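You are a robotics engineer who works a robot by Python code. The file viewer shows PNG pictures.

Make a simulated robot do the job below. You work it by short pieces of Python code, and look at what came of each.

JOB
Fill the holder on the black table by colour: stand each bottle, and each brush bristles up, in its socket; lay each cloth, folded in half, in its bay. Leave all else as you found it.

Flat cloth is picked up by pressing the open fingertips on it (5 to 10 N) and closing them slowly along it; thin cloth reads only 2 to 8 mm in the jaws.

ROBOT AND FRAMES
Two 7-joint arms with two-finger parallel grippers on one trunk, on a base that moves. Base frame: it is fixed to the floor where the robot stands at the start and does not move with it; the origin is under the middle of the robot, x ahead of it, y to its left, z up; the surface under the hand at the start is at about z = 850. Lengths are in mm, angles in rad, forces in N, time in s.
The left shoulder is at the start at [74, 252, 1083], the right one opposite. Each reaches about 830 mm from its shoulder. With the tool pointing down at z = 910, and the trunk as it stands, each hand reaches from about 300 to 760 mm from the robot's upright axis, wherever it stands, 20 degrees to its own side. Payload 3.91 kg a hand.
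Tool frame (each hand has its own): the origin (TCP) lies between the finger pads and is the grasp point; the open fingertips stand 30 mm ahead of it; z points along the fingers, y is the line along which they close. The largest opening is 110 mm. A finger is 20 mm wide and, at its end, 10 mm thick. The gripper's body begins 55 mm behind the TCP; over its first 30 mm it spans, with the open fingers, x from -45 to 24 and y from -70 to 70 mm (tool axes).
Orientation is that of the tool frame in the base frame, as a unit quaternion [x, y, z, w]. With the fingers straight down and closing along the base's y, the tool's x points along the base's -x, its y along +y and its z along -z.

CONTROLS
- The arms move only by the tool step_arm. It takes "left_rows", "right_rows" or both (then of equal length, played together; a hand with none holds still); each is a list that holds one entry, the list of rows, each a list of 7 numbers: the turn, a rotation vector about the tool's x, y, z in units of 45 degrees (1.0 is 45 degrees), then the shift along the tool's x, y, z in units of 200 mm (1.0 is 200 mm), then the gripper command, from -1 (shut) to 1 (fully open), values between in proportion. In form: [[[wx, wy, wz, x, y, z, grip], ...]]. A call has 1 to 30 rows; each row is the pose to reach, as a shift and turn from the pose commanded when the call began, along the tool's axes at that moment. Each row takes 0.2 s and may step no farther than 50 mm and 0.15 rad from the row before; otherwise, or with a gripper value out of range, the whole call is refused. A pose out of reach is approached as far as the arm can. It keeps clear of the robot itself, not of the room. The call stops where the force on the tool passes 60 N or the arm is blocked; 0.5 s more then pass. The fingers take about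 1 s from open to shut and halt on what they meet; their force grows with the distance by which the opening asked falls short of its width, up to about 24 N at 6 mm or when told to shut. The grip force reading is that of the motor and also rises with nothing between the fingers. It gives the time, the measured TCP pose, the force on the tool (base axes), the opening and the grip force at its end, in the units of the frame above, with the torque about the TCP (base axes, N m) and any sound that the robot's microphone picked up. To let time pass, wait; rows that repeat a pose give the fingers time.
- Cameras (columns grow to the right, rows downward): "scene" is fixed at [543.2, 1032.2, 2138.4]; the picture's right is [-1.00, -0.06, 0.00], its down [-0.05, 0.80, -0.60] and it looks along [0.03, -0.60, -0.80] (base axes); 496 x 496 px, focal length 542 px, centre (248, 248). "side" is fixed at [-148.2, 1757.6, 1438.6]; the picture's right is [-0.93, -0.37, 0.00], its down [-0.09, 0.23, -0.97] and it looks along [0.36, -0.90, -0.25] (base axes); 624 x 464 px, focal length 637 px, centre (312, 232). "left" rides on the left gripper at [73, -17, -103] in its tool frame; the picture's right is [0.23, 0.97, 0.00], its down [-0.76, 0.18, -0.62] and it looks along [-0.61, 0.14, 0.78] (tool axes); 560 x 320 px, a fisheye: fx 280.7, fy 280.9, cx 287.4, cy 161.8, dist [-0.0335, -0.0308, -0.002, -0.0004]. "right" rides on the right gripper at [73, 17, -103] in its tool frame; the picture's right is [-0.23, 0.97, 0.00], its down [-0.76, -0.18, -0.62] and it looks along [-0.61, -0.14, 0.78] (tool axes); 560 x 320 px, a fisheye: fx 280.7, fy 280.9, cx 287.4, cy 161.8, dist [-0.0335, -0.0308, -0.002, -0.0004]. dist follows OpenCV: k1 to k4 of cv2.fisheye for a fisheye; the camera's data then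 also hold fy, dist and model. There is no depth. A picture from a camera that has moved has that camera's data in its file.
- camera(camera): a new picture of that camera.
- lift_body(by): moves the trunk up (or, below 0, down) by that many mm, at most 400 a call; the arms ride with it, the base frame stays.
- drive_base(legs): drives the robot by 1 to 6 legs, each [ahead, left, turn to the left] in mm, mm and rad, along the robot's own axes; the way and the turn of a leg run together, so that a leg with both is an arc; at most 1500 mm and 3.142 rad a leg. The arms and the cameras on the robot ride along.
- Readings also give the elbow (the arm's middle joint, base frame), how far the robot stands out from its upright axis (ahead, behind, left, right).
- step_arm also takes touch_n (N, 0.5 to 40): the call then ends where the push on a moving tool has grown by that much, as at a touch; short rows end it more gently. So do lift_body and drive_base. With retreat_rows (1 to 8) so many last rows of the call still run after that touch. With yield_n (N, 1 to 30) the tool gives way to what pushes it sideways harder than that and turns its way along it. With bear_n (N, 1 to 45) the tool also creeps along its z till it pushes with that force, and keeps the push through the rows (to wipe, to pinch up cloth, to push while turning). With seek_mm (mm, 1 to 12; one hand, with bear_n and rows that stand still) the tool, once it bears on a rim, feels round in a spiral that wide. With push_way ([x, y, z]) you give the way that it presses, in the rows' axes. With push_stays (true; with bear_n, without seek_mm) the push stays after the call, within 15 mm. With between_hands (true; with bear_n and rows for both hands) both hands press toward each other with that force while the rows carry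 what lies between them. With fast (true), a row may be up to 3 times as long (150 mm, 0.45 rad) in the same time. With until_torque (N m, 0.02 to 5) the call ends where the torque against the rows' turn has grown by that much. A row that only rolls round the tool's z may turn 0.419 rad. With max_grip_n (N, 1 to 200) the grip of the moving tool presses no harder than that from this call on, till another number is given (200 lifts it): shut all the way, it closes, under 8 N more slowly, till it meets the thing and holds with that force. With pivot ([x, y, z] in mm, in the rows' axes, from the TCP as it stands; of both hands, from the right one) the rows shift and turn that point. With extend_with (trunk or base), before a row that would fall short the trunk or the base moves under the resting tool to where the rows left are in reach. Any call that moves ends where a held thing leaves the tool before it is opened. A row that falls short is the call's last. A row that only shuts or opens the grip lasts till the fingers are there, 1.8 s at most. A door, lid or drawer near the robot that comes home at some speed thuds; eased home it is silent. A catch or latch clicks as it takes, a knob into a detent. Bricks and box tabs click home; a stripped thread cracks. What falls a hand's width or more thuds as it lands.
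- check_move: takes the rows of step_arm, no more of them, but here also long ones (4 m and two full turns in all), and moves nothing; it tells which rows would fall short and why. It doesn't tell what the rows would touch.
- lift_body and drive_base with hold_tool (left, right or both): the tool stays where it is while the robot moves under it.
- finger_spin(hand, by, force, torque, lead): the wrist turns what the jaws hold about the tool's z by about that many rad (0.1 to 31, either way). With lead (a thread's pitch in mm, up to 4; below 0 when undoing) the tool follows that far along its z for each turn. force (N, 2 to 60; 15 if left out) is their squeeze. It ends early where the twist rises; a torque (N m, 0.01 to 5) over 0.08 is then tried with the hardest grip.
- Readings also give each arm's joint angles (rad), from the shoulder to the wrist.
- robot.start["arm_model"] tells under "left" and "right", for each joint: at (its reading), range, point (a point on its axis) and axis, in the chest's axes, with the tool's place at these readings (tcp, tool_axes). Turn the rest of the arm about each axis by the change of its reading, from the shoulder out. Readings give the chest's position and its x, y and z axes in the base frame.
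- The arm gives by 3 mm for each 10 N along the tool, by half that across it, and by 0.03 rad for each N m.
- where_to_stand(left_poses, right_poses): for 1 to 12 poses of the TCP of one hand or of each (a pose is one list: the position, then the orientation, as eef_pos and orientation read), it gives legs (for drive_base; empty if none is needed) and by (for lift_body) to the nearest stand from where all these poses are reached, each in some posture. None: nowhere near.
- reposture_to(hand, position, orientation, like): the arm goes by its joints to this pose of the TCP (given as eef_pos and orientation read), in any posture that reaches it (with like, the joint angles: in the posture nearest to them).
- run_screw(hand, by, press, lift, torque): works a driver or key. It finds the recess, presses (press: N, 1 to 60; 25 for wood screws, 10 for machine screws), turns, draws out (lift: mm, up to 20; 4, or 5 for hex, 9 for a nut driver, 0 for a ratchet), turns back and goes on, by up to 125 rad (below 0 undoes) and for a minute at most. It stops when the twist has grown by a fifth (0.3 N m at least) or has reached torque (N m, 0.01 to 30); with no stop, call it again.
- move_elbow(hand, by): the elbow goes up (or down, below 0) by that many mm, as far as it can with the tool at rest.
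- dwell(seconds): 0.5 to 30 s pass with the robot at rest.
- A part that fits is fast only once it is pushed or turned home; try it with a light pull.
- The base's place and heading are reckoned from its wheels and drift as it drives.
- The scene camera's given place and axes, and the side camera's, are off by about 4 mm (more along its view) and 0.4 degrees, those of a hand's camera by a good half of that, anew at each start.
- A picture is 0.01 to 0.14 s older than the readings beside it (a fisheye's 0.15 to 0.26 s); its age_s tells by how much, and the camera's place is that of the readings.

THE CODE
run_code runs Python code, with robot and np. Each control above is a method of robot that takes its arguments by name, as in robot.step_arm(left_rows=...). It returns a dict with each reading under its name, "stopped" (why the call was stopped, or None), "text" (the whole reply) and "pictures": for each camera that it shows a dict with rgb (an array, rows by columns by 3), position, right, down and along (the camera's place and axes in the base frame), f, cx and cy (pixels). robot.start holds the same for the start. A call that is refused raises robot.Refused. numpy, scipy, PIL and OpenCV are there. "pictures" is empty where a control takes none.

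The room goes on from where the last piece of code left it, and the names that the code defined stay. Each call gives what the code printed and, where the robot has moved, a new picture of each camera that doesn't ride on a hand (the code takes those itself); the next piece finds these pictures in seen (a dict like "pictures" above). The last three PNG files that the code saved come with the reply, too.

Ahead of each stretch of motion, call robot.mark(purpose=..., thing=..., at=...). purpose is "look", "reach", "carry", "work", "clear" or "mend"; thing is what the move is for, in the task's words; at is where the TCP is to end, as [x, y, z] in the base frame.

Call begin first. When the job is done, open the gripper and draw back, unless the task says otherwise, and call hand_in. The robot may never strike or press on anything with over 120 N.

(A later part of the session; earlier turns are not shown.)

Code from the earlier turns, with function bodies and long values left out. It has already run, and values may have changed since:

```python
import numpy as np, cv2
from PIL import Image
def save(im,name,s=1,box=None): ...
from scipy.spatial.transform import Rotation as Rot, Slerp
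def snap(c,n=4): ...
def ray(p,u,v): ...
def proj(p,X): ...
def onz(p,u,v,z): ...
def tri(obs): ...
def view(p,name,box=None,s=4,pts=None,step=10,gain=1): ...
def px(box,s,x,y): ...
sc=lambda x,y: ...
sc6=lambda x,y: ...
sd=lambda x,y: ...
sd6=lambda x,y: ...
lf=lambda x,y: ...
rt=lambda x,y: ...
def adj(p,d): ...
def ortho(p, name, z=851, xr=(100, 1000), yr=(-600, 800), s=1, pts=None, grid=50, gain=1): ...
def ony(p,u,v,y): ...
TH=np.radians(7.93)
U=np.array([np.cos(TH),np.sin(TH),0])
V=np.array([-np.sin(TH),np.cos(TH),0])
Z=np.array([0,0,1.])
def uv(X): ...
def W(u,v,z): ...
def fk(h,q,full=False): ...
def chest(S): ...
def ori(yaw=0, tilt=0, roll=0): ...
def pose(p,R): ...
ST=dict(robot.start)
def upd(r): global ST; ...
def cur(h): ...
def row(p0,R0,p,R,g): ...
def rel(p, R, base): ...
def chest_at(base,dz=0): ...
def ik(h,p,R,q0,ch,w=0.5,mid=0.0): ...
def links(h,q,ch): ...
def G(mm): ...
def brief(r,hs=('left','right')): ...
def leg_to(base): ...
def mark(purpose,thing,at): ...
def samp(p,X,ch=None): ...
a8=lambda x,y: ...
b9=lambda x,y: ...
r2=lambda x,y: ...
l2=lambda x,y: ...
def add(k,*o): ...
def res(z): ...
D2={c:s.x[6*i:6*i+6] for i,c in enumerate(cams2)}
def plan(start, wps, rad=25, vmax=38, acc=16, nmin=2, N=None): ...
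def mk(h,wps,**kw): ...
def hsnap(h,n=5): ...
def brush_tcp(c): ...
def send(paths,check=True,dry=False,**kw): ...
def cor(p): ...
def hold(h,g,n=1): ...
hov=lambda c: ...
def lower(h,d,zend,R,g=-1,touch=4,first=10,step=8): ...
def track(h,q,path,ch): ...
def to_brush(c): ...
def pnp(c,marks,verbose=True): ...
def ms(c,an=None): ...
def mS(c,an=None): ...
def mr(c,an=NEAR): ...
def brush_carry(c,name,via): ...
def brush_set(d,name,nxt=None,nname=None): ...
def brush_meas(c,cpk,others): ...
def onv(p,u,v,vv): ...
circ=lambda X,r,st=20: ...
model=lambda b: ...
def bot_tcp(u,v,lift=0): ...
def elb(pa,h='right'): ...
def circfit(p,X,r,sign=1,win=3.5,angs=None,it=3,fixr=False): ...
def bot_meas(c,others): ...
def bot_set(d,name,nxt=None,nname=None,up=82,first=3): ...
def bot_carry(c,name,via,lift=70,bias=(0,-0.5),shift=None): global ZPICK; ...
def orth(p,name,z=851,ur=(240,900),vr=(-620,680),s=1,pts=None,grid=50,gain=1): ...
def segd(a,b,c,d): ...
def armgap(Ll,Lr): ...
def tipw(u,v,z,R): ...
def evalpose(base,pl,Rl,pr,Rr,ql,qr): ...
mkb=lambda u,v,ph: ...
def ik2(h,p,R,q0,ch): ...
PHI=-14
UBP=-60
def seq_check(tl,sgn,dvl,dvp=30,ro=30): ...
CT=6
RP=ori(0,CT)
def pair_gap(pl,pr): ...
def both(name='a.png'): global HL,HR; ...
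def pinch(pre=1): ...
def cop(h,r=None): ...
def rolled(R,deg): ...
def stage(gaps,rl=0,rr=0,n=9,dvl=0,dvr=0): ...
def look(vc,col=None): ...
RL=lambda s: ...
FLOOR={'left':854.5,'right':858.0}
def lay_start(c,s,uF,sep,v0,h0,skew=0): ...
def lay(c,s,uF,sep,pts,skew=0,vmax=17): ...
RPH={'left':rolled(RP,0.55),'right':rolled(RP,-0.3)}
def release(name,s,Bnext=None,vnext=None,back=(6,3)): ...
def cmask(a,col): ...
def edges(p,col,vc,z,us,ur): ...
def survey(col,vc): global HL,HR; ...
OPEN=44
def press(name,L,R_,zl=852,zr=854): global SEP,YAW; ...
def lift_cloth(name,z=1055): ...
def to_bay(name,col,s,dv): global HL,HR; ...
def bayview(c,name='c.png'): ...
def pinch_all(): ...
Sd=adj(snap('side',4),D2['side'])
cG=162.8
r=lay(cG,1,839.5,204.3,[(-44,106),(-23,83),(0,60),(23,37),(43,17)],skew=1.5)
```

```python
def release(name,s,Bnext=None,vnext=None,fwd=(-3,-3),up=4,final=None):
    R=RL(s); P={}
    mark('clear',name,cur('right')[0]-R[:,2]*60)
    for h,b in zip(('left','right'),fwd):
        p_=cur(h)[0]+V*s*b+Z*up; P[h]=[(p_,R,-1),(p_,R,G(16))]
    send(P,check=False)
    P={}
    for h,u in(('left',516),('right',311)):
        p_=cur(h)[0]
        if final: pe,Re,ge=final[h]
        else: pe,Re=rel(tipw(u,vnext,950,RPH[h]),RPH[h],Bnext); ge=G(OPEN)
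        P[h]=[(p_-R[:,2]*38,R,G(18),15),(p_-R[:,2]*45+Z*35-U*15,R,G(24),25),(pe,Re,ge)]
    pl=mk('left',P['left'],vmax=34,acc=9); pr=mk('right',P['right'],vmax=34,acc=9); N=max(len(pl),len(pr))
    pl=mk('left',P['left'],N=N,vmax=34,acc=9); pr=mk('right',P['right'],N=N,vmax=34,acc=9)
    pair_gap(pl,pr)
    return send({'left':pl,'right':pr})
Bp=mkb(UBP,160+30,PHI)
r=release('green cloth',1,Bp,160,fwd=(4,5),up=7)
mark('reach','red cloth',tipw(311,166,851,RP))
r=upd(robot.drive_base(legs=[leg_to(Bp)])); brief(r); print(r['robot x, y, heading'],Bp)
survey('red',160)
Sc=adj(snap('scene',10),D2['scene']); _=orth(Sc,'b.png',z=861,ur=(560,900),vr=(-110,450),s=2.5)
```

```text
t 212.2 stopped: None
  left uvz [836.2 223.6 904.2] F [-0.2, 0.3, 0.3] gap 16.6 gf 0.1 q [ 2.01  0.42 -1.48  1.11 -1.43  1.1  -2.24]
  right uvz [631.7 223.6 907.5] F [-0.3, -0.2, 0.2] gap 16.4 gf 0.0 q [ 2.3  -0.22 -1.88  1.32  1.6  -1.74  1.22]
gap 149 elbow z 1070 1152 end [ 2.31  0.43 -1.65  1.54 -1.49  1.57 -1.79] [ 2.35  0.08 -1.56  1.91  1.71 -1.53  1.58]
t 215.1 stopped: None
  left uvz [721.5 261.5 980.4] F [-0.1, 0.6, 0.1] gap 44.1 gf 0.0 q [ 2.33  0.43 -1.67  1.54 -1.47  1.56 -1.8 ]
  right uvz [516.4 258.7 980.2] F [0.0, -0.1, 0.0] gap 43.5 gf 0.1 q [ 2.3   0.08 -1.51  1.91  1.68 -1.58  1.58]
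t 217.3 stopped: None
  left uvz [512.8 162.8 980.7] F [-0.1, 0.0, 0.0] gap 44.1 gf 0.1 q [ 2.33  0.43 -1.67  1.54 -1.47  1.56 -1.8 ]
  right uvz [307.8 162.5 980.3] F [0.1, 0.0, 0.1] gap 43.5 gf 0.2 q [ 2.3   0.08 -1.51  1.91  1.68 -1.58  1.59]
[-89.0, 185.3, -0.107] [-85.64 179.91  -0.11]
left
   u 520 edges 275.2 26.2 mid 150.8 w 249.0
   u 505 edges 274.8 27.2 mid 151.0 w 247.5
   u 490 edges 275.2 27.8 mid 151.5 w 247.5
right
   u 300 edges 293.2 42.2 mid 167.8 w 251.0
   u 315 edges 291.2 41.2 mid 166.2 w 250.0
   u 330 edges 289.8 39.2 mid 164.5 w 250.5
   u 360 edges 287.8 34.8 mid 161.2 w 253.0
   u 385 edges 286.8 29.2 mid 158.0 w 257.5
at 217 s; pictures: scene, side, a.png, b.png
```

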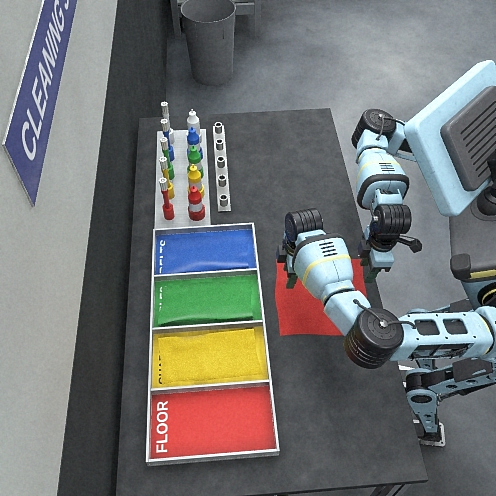

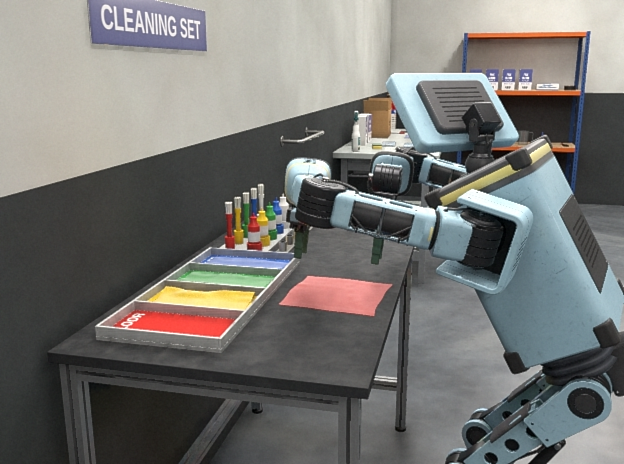

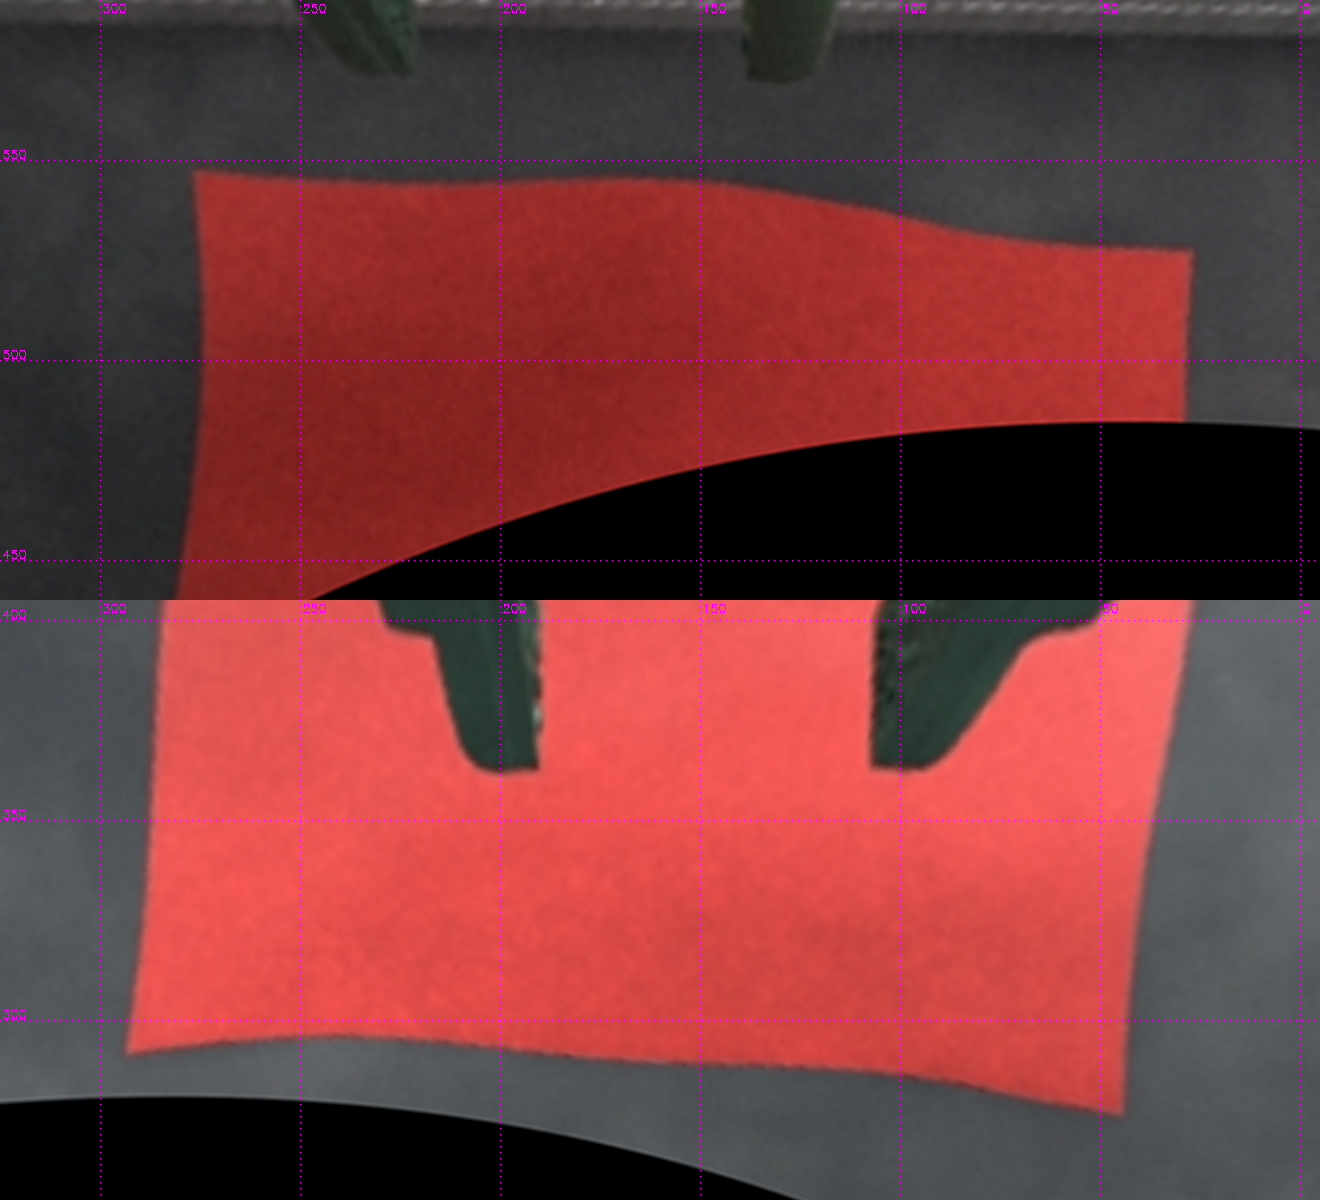

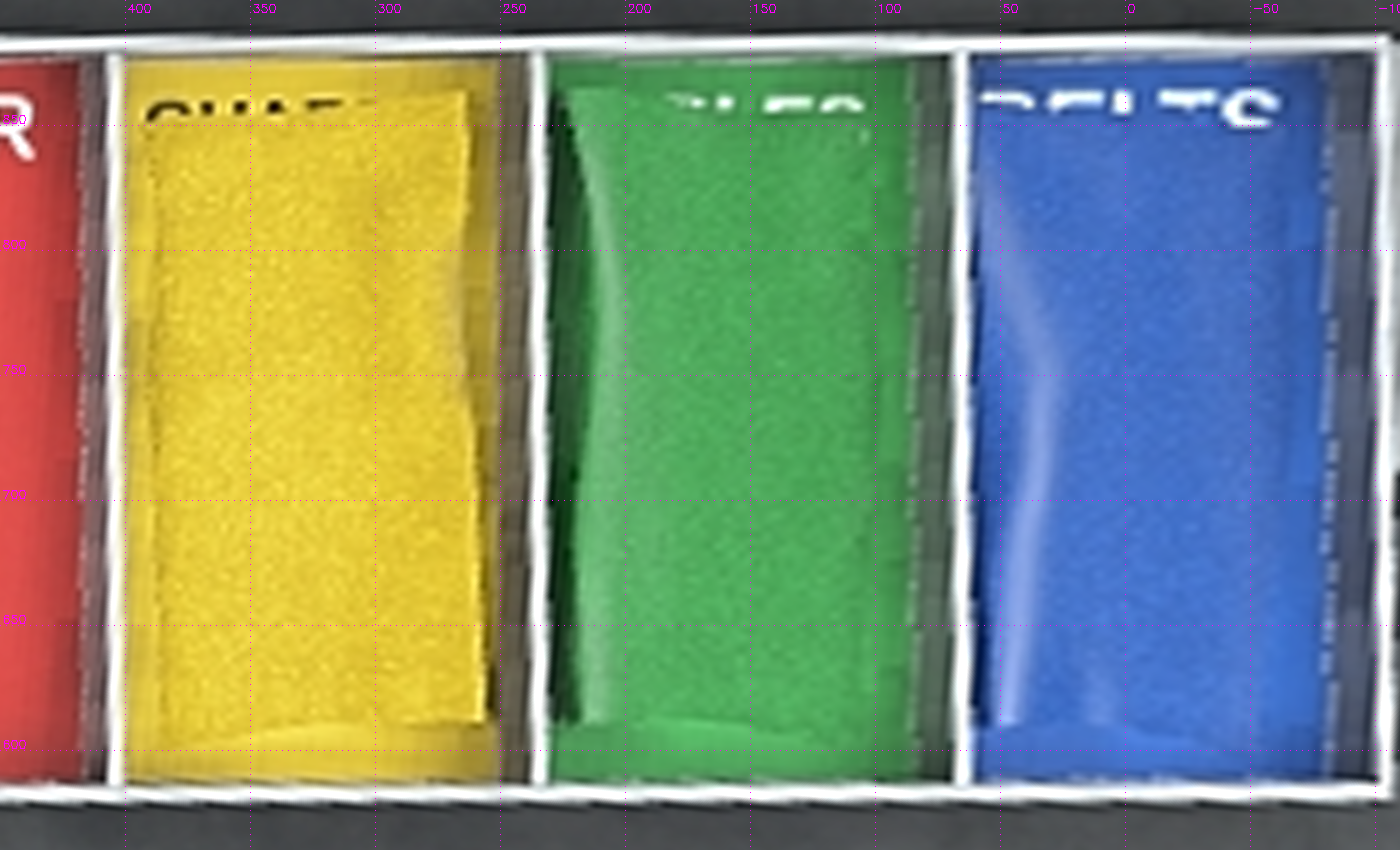

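```python
press('red cloth',(519.5,150.8),(313.5,166.3))
r=pinch_all()
look(158)
```

```text
t 219.5 stopped: None
  left uvz [517.8 150.1 881.7] F [0.1, 0.1, 0.0] gap 44.1 gf 0.1 q [ 2.16  0.39 -1.74  1.51 -1.6   1.42 -1.85]
  right uvz [311.1 165.9 883.5] F [-0.3, 0.0, 0.1] gap 43.5 gf 0.0 q [ 2.16  0.05 -1.69  1.91  1.49 -1.46  1.69]
t 223.2 stopped: None
  left uvz [517.3 150.  878.3] F [0.3, 1.4, 7.5] gap 2.3 gf 23.6 q [ 2.16  0.39 -1.74  1.51 -1.61  1.41 -1.85]
  right uvz [311.4 165.6 880.3] F [0.1, -1.2, 6.8] gap 2.3 gf 24.3 q [ 2.15  0.05 -1.69  1.91  1.47 -1.46  1.69]
  ! left_mean force: [-0.54, 0.94, 6.86]
  ! right_mean force: [-0.15, -0.79, 6.69]
left F uvz [0.49 1.35 7.5 ] cop [4.24 0.49] tool y z 0.0106
right F uvz [-0.07 -1.2   6.8 ] cop [-2.62  5.71] tool y z -0.0056
at 223 s; pictures: scene, side, c.png, a.png
```

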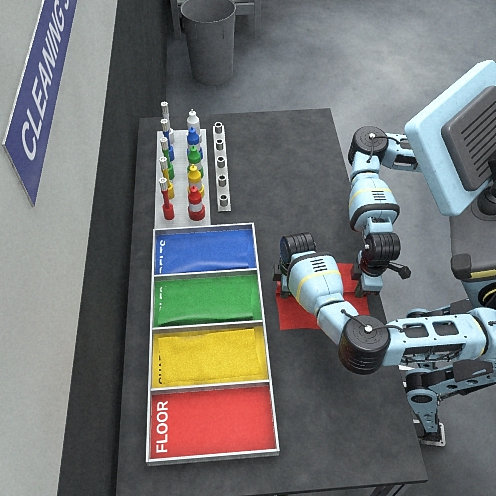

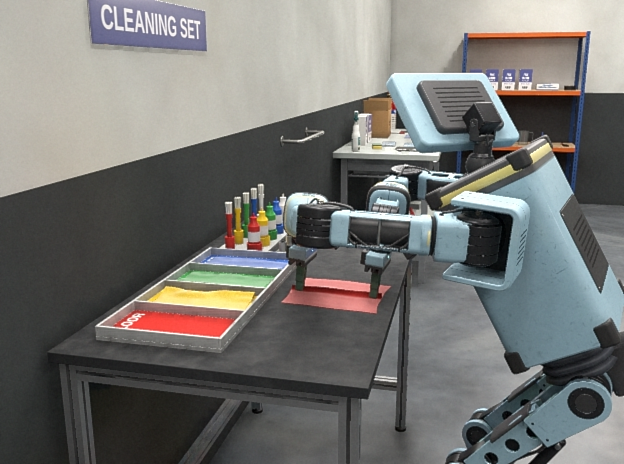

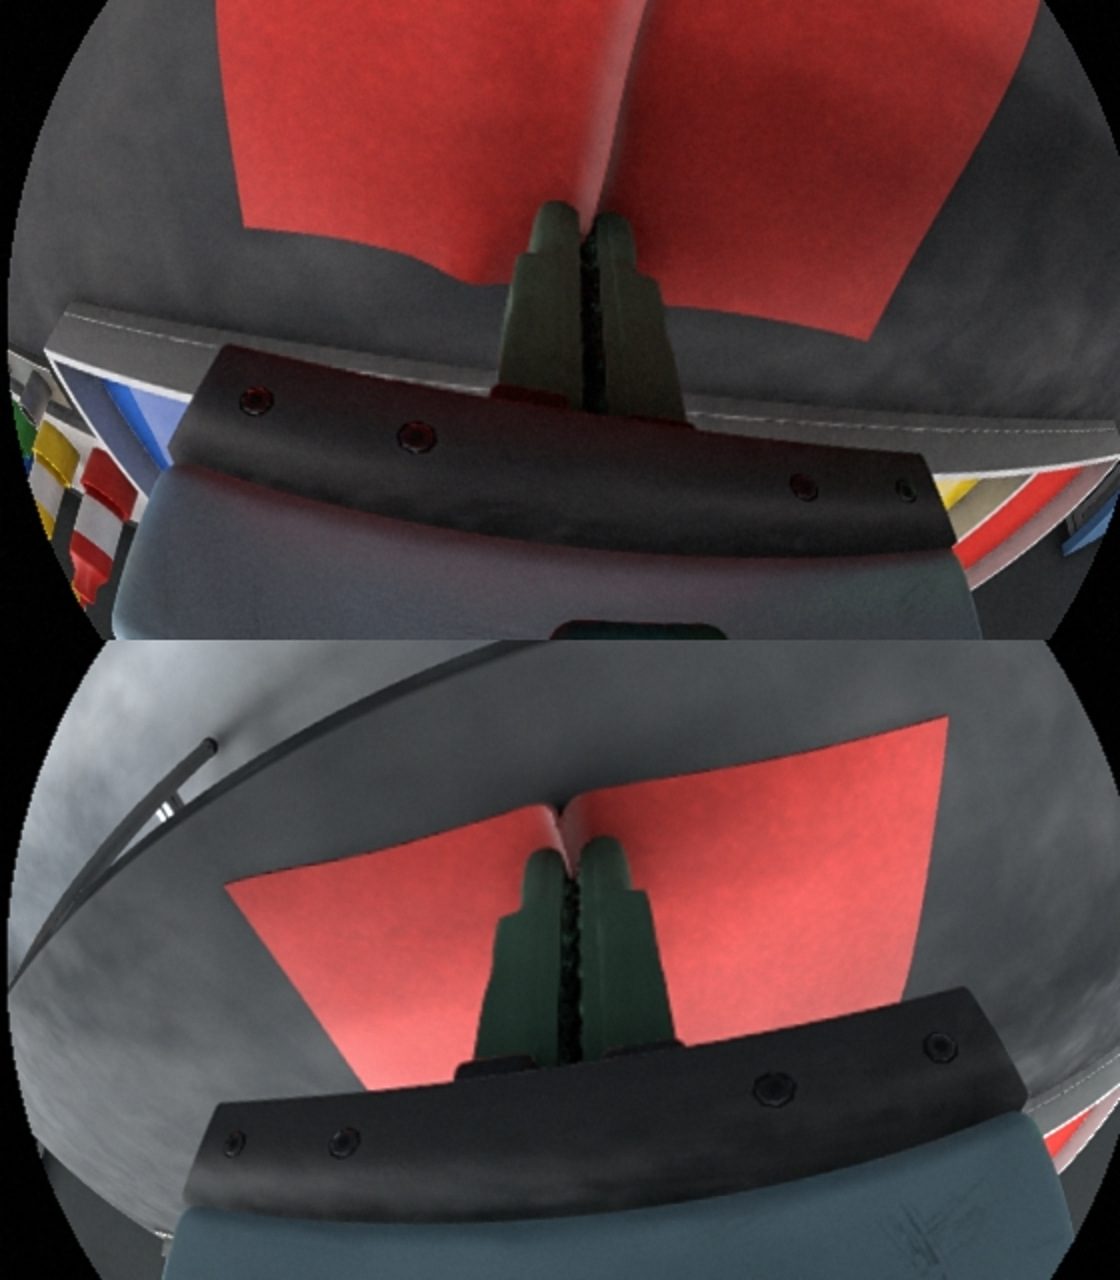

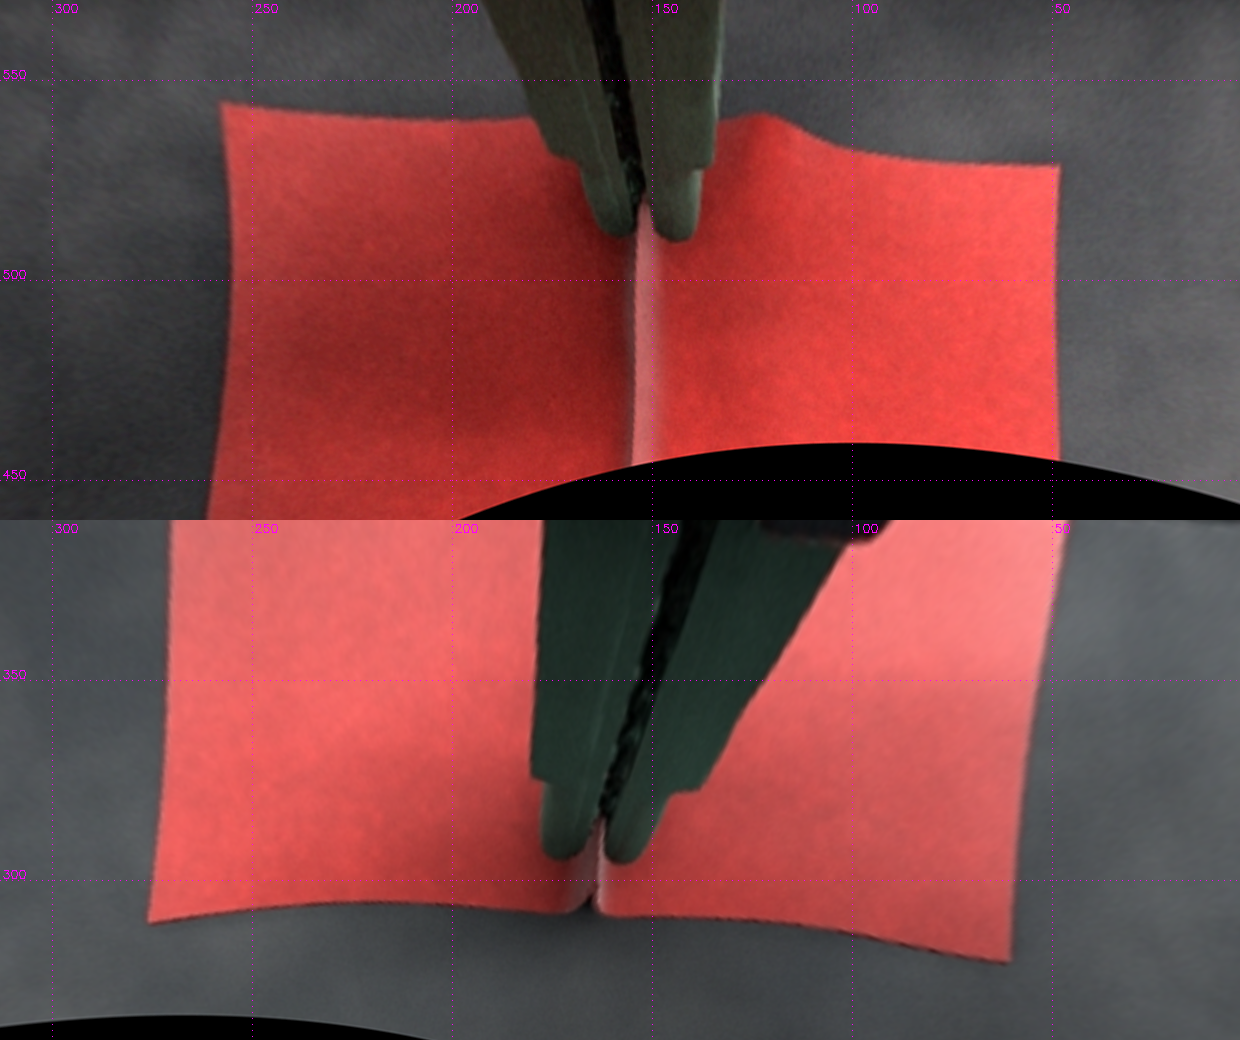

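```python
for h in ('left','right'):
    print(h, cur(h))
```

```text
left (array([491.7, 219.9, 878.3]), array([[-0.99, -0.06,  0.11],
       [-0.06,  1.  ,  0.02],
       [-0.11,  0.01, -0.99]]))
right (array([285.6, 207. , 880.3]), array([[-0.99, -0.07,  0.11],
       [-0.07,  1.  ,  0.  ],
       [-0.11, -0.01, -0.99]]))
at 223 s; pictures: none, as the robot has not moved
```

```python
r=lift_cloth('red cloth')
print(r['text'][-900:])
both('a.png')
```

```text
t 225.7 stopped: None
  left uvz [ 518.6  158.7 1049.5] F [-0.2, 0.0, 0.0] gap 2.3 gf 24.3 q [ 2.4   0.39 -1.6   1.43 -1.4   1.67 -1.86]
  right uvz [ 312.9  157.4 1051.6] F [-0.2, -0.2, -0.1] gap 2.3 gf 24.4 q [ 2.39  0.08 -1.39  1.83  1.8  -1.69  1.53]
0]
left_wrist_torque: [0.02, -0.01, -0.01]
left_finger_gap: 2.3
left_grip_force: 24.3
left_joint angles: [2.405, 0.394, -1.597, 1.428, -1.398, 1.672, -1.859]
left_elbow: [324.0, 491.9, 1190.0]
right_eef_pos: [288.2, 199.1, 1051.6]
right_orientation: [-0.067, 0.996, 0.003, 0.051]
right_contact_force: [-0.2, -0.2, -0.1]
right_wrist_torque: [0.03, -0.03, 0.0]
right_finger_gap: 2.3
right_grip_force: 24.4
right_joint angles: [2.388, 0.084, -1.393, 1.826, 1.801, -1.686, 1.532]
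right_elbow: [273.1, -108.1, 1194.9]
left joints allow a turn about the tool's z of: [1.047, -5.236]
right joints allow a turn about the tool's z of: [1.745, -4.538]
trunk travel left (down, up): [-358.0, 156.0]
robot x, y, heading: [-89.3, 185.2, -0.107]
stands out: [610.0, 300.0, 420.0, 320.0]
chest position: [-33.4, 177.1, 1104.6]
chest axes: [[0.8597, -0.093, -0.5023], [0.1075, 0.9942, 0.0], [0.4994, -0.054, 0.8647]]
at 227 s; pictures: scene, side, a.png
```

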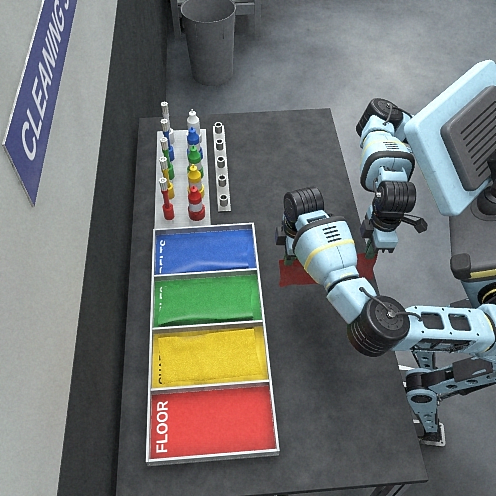

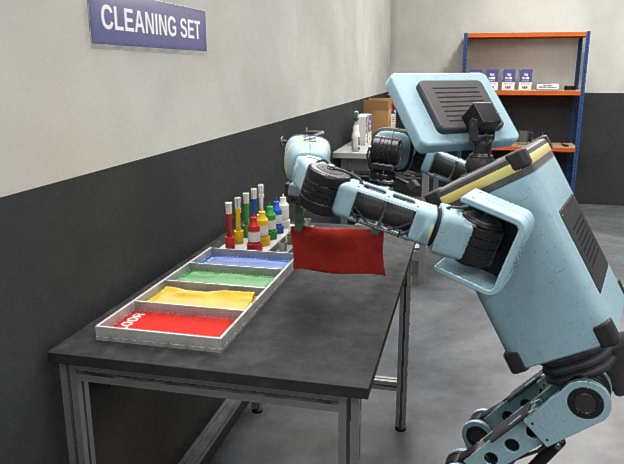

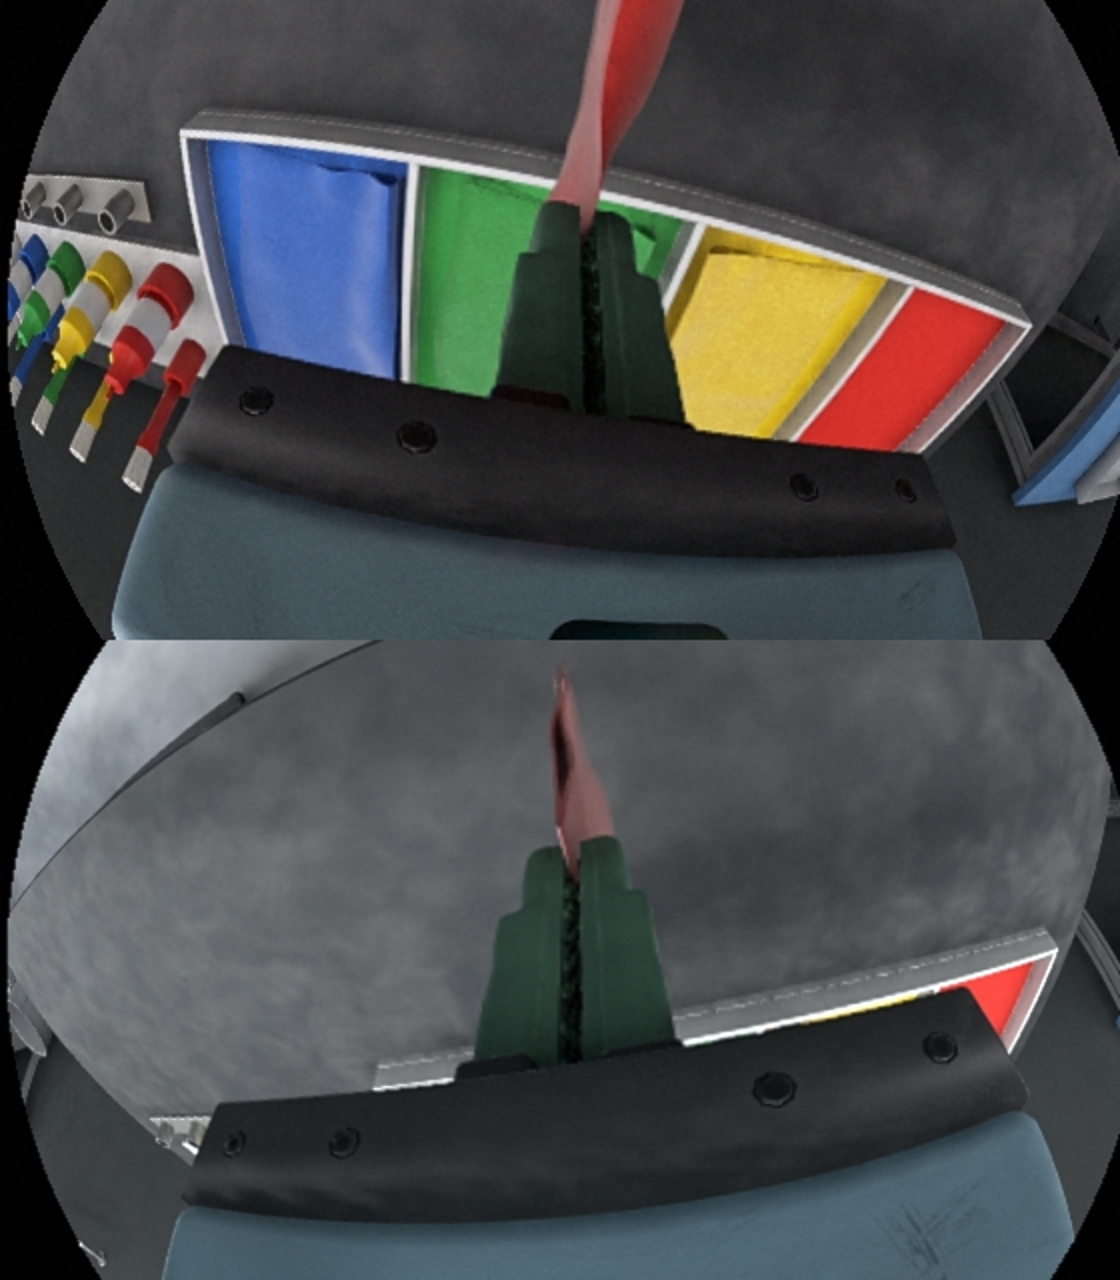

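```python
to_bay('red cloth','red',-1,-88)
```

```text
t 233.3 stopped: stopped in leg 1: the robot was blocked (the scanner: something stands in the base's way); the commanded pose is now the measured one
  left uvz [ 694.1  338.6 1048.9] F [-0.3, 0.0, 0.0] gap 2.3 gf 23.9 q [ 2.4   0.39 -1.6   1.43 -1.4   1.67 -1.86]
  right uvz [ 488.7  336.7 1051.5] F [-0.1, -0.1, -0.1] gap 2.3 gf 23.6 q [ 2.39  0.08 -1.39  1.83  1.8  -1.69  1.53]
[62.6, 380.6, -0.099] [ 86.24 424.66  -0.11]
at 234 s; pictures: scene, side, a.png
```

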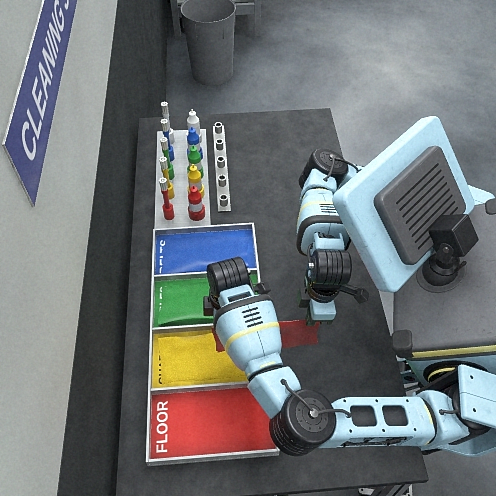

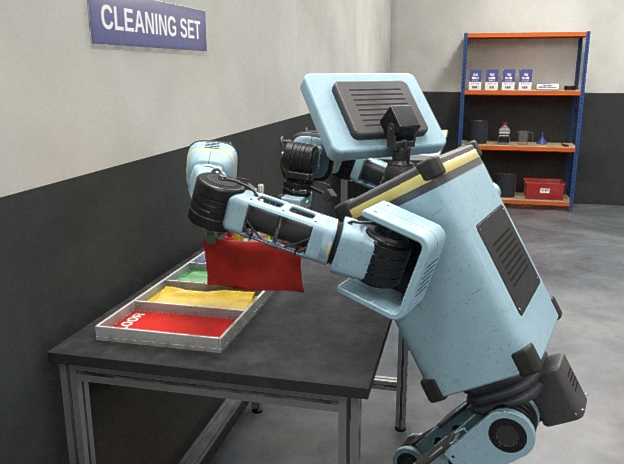

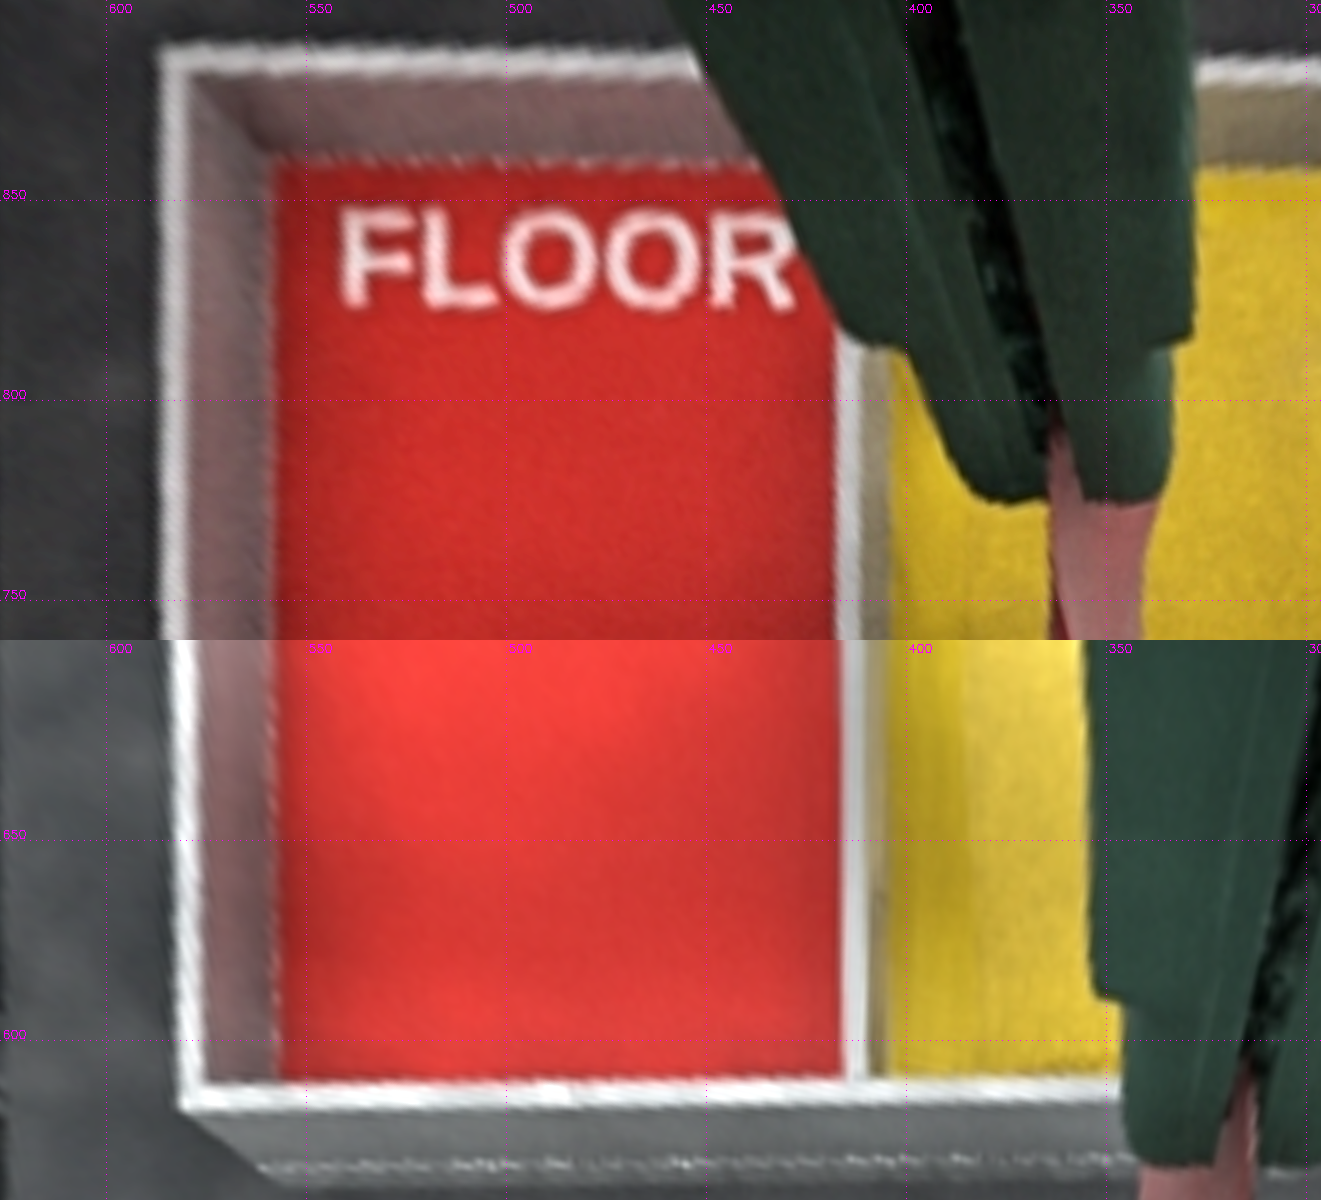

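```python
print(ST['text'] if isinstance(ST,dict) and 'text' in ST else ST)
print(uv(np.r_[62.6,380.6,0]))
cR=497.5
def dry_lay(c,s,uF,sep,pts):
    P={}; R=RL(s)
    for h,u in(('left',uF),('right',uF-sep)):
        t=tipw(u,c+s*(-55),FLOOR[h]+126,R)
        P[h]=[(t+Z*36,R,-1),(t,R,-1)]+[(tipw(u,c+s*v,FLOOR[h]+hh,R),R,-1) for v,hh in pts]
    send(P,dry=True)
dry_lay(cR,-1,839.5,204.6,[(-43,106),(-22,83),(1,60),(24,37),(44,17)])
print(FLOOR,CT)
```

```text
clock: 0.0
left_eef_pos: [430.3, -30.4, 1079.9]
left_orientation: [0.001, 1.0, 0.004, 0.002]
left_contact_force: [0.0, 0.0, 0.0]
left_wrist_torque: [0.0, 0.0, 0.0]
left_finger_gap: 110.0
left_grip_force: 0.0
left_joint angles: [2.314, 0.093, -1.234, 1.585, -1.354, 1.925, -1.58]
left_elbow: [399.1, 253.9, 1160.1]
right_eef_pos: [392.8, -471.0, 1109.8]
right_orientation: [0.002, 1.0, -0.002, -0.004]
right_contact_force: [0.0, 0.0, 0.0]
right_wrist_torque: [0.0, 0.0, 0.0]
right_finger_gap: 110.0
right_grip_force: 0.1
right_joint angles: [0.492, 1.969, 0.396, 1.803, 2.047, -1.794, 0.379]
right_elbow: [108.1, -554.0, 1220.9]
trunk travel left (down, up): [-346.0, 168.0]
robot x, y, heading: [0.3, 1.8, -0.002]
stands out: [490.0, 310.0, 320.0, 630.0]
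chest position: [56.6, 0.1, 1092.8]
chest axes: [[0.8575, 0.0, -0.5146], [0.0, 1.0, 0.0], [0.5146, 0.0, 0.8575]]
[114.51 368.32   0.  ]
7 rows right hand would fall short: row 1, 2, 3 (row 1: the arm would meet the robot's body; short by 74.0 mm and 0.157 rad; another posture of the arm reaches the last pose; with extend_with the robot looks for a place from which the rows are in reach)
{'left': 854.5, 'right': 858.0} 6
at 237 s; pictures: scene, side
```

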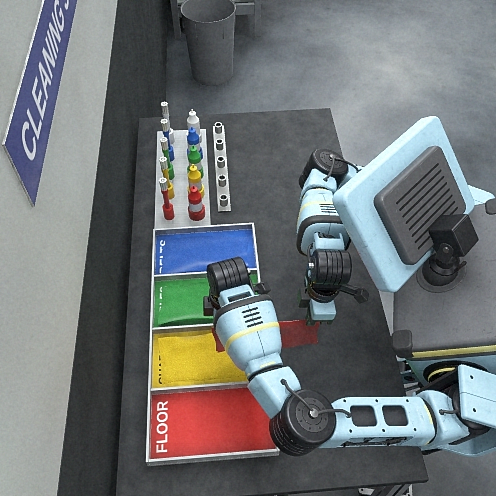

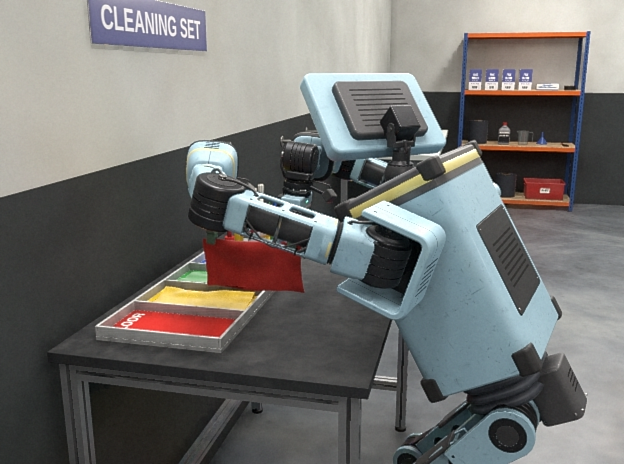

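```python
S1=snap('scene',6); S2=snap('side',6)
a=Image.fromarray(np.clip(S1['rgb'][300:496,330:496]*1.5,0,255).astype(np.uint8)).resize((830,980),Image.BICUBIC); a.save('a.png')
b=Image.fromarray(np.clip(S2['rgb'][260:464,300:624]*1.4,0,255).astype(np.uint8)).resize((1296,816),Image.BICUBIC); b.save('b.png')
```

```text
at 240 s; pictures: a.png, b.png
```

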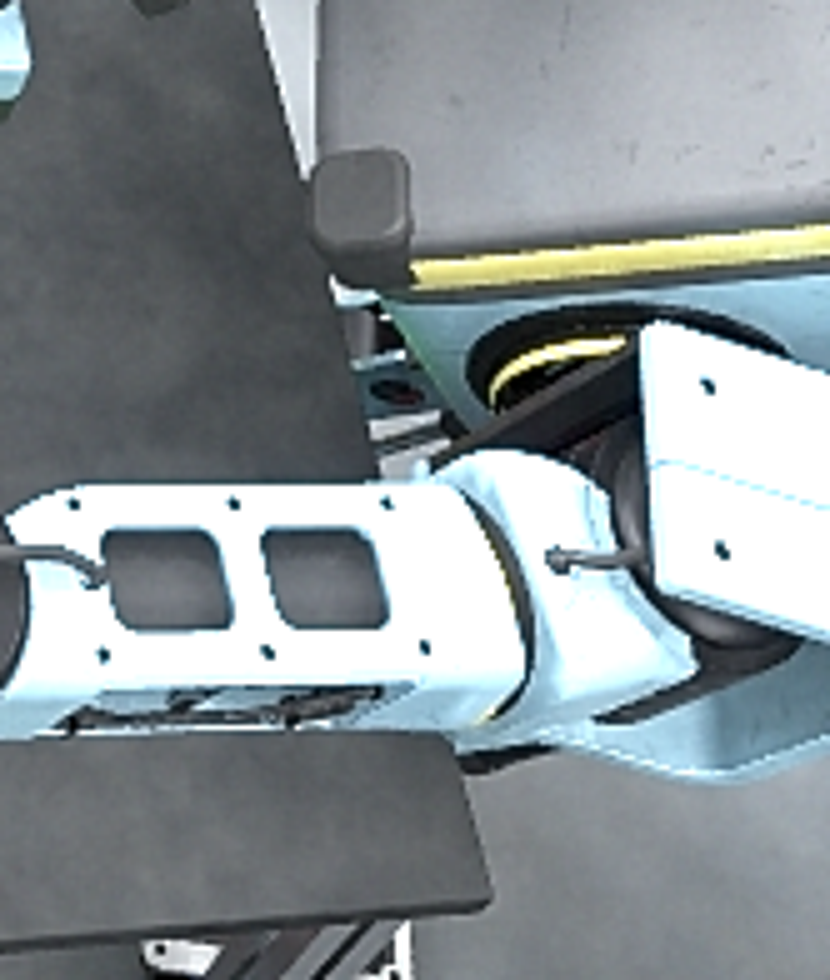

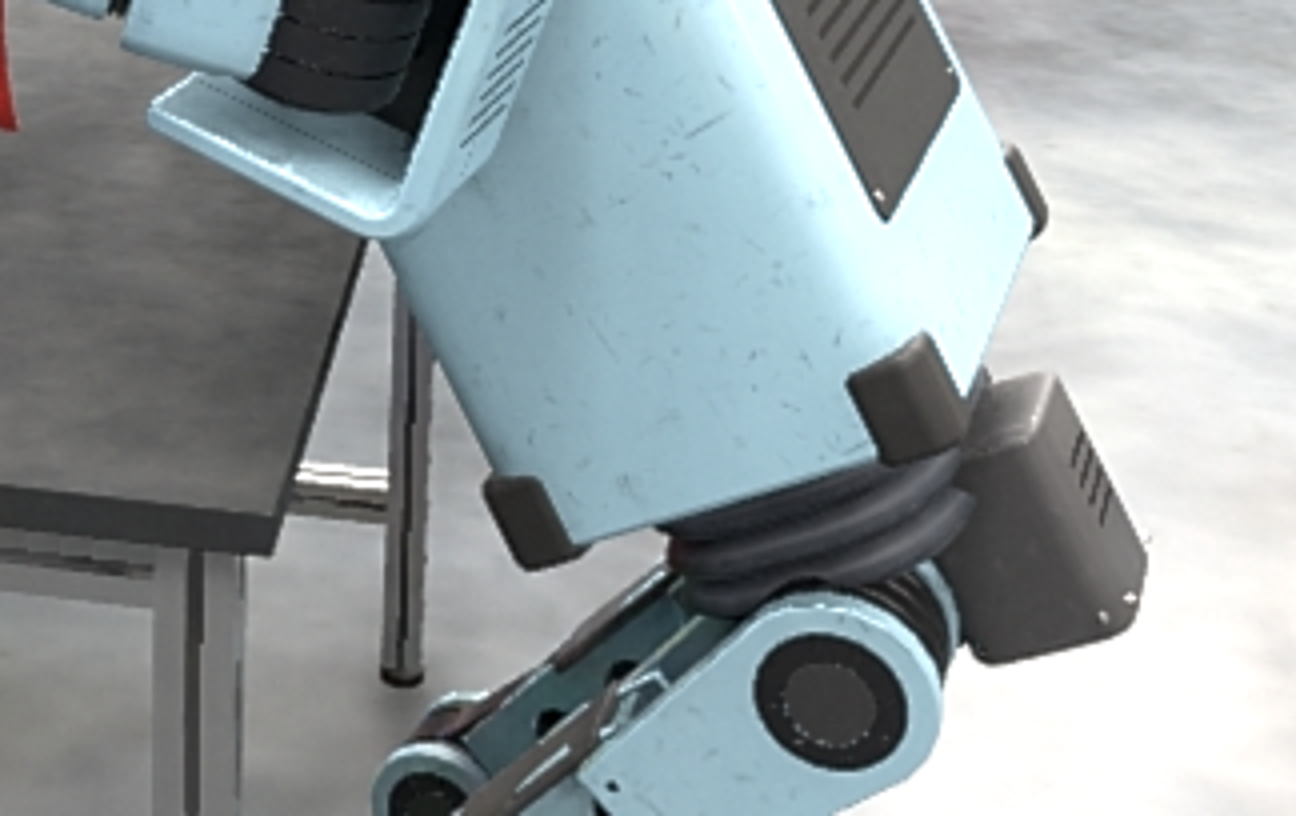

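```python
b0=np.array(ST['robot x, y, heading']); print(b0,uv(np.r_[b0[:2],0]),np.degrees(b0[2]-TH))
PTS=[(-43,106),(-22,83),(1,60),(24,37),(44,17)]
def dry2(B,c=cR,s=-1,uF=839.5,sep=204.6,pts=PTS,v0=-55,h0=126,R=None,top=36):
    P={}; R=RL(s) if R is None else R
    for h,u in(('left',uF),('right',uF-sep)):
        t=tipw(u,c+s*v0,FLOOR[h]+h0,R)
        w=[rel(t+Z*top,R,B)+(-1,),rel(t,R,B)+(-1,)]+[rel(tipw(u,c+s*v,FLOOR[h]+hh,R),R,B)+(-1,) for v,hh in pts]
        p0,R0=cur(h); p1,R1,_=w[0]; rv=Rot.from_matrix(R1@R0.T).as_rotvec()
        P[h]=[(p0+(p1-p0)*k/10,Rot.from_rotvec(rv*k/10).as_matrix()@R0,-1) for k in range(1,10)]+w
    args={h+'_rows':[[row(*cur(h),p,R_,g) for p,R_,g in P[h]]] for h in P}
    return robot.check_move(**args)['text']
for u,v,ph in [(114.5,368.3,-13.6),(114.5,368,-10),(114.5,368,-6),(114.5,360,-3),(114.5,350,0),(100,385,-14),(90,400,-14),(80,410,-14),(100,375,-8),(90,385,-8),(114.5,340,4)]:
    print((u,v,ph),dry2(mkb(u,v,ph))[:330])
```

```text
[ 62.6 380.6  -0.1] [114.51 368.32   0.  ] -13.60228217179515
(114.5, 368.3, -13.6) right hand would fall short: row 8, 9, 10, 11, 12 (row 8: the arm would meet the robot's body; short by 25.0 mm and 0.052 rad; another posture of the arm reaches the last pose; with extend_with the robot looks for a place from which the rows are in reach)
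(114.5, 368, -10) right hand would fall short: row 9, 10, 11 (row 9: the arm would meet the robot's body; short by 12.0 mm and 0.035 rad; another posture of the arm reaches the last pose; with extend_with the robot looks for a place from which the rows are in reach)
(114.5, 368, -6) left hand would fall short: row 10, 15, 16 (row 10: the arm would meet the other arm; short by 19.0 mm and 0.052 rad; no clear posture reaches the last pose from here; it does with the base 100.0 mm ahead and 0.0 to the left; it does with the tool turned by [0.0, -0.454, -0.262] rad about the base axes; with extend_with the robo
(114.5, 360, -3) left hand would fall short: row 10, 13, 14, 15, 16 (row 10: the arm is stretched; short by 8.0 mm and 0.017 rad; no clear posture reaches the last pose from here; it does with the base 100.0 mm ahead and 0.0 to the left; it does with the tool turned by [-0.017, -0.454, -0.262] rad about the base axes; with extend_with the robot 
(114.5, 350, 0) left hand would fall short: row 8, 9, 10, 11, 12, 13, 14, 15, 16 (row 8: the arm would meet the other arm; short by 3.0 mm and 0.017 rad; no clear posture reaches the last pose from here; it does with the base 100.0 mm ahead and 0.0 to the left; it does with the tool turned by [-0.052, -0.454, -0.262] rad about the base axes; wi
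(100, 385, -14) left hand would fall short: row 16 (row 16: the arm is stretched; short by 6.0 mm and 0.0 rad; the last pose is in reach with the trunk moved by -50.0 mm; with extend_with the robot looks for a place from which the rows are in reach)
right hand would fall short: row 8, 9, 10, 11, 12 (row 8: the arm would meet the robot's body; s
(90, 400, -14) left hand would fall short: row 15, 16 (row 15: the arm is stretched; short by 26.0 mm and 0.0 rad; the last pose is in reach with the trunk moved by -150.0 mm; with extend_with the robot looks for a place from which the rows are in reach)
right hand would fall short: row 8, 9, 10, 11, 12 (row 8: the arm would meet the robot's b
(80, 410, -14) left hand would fall short: row 10, 13, 14, 15, 16 (row 10: the arm would meet the other arm; short by 15.0 mm and 0.035 rad; no clear posture reaches the last pose from here; it does with the base 100.0 mm ahead and 0.0 to the left; it does with the tool turned by [0.07, -0.454, -0.262] rad about the base axes; with extend_with
(100, 375, -8) left hand would fall short: row 9, 10, 14, 15, 16 (row 9: the arm would meet the other arm; short by 5.0 mm and 0.017 rad; no clear posture reaches the last pose from here; it does with the base 100.0 mm ahead and 0.0 to the left; it does with the tool turned by [0.017, -0.454, -0.262] rad about the base axes; with extend_with t
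(90, 385, -8) left hand would fall short: row 9, 10, 11, 12, 13, 14, 15, 16 (row 9: the arm would meet the other arm; short by 17.0 mm and 0.035 rad; no clear posture reaches the last pose from here; it does with the base 100.0 mm ahead and 0.0 to the left; it does with the tool turned by [0.017, -0.454, -0.262] rad about the base axes; with 
(114.5, 340, 4) left hand would fall short: row 8, 9, 10, 11, 12, 13, 14, 15, 16 (row 8: the arm would meet the other arm; short by 16.0 mm and 0.052 rad; no clear posture reaches the last pose from here; it does with the base 100.0 mm ahead and 0.0 to the left and the trunk moved by -150.0; with extend_with the robot looks for a place from whi
at 243 s; pictures: scene, side
```

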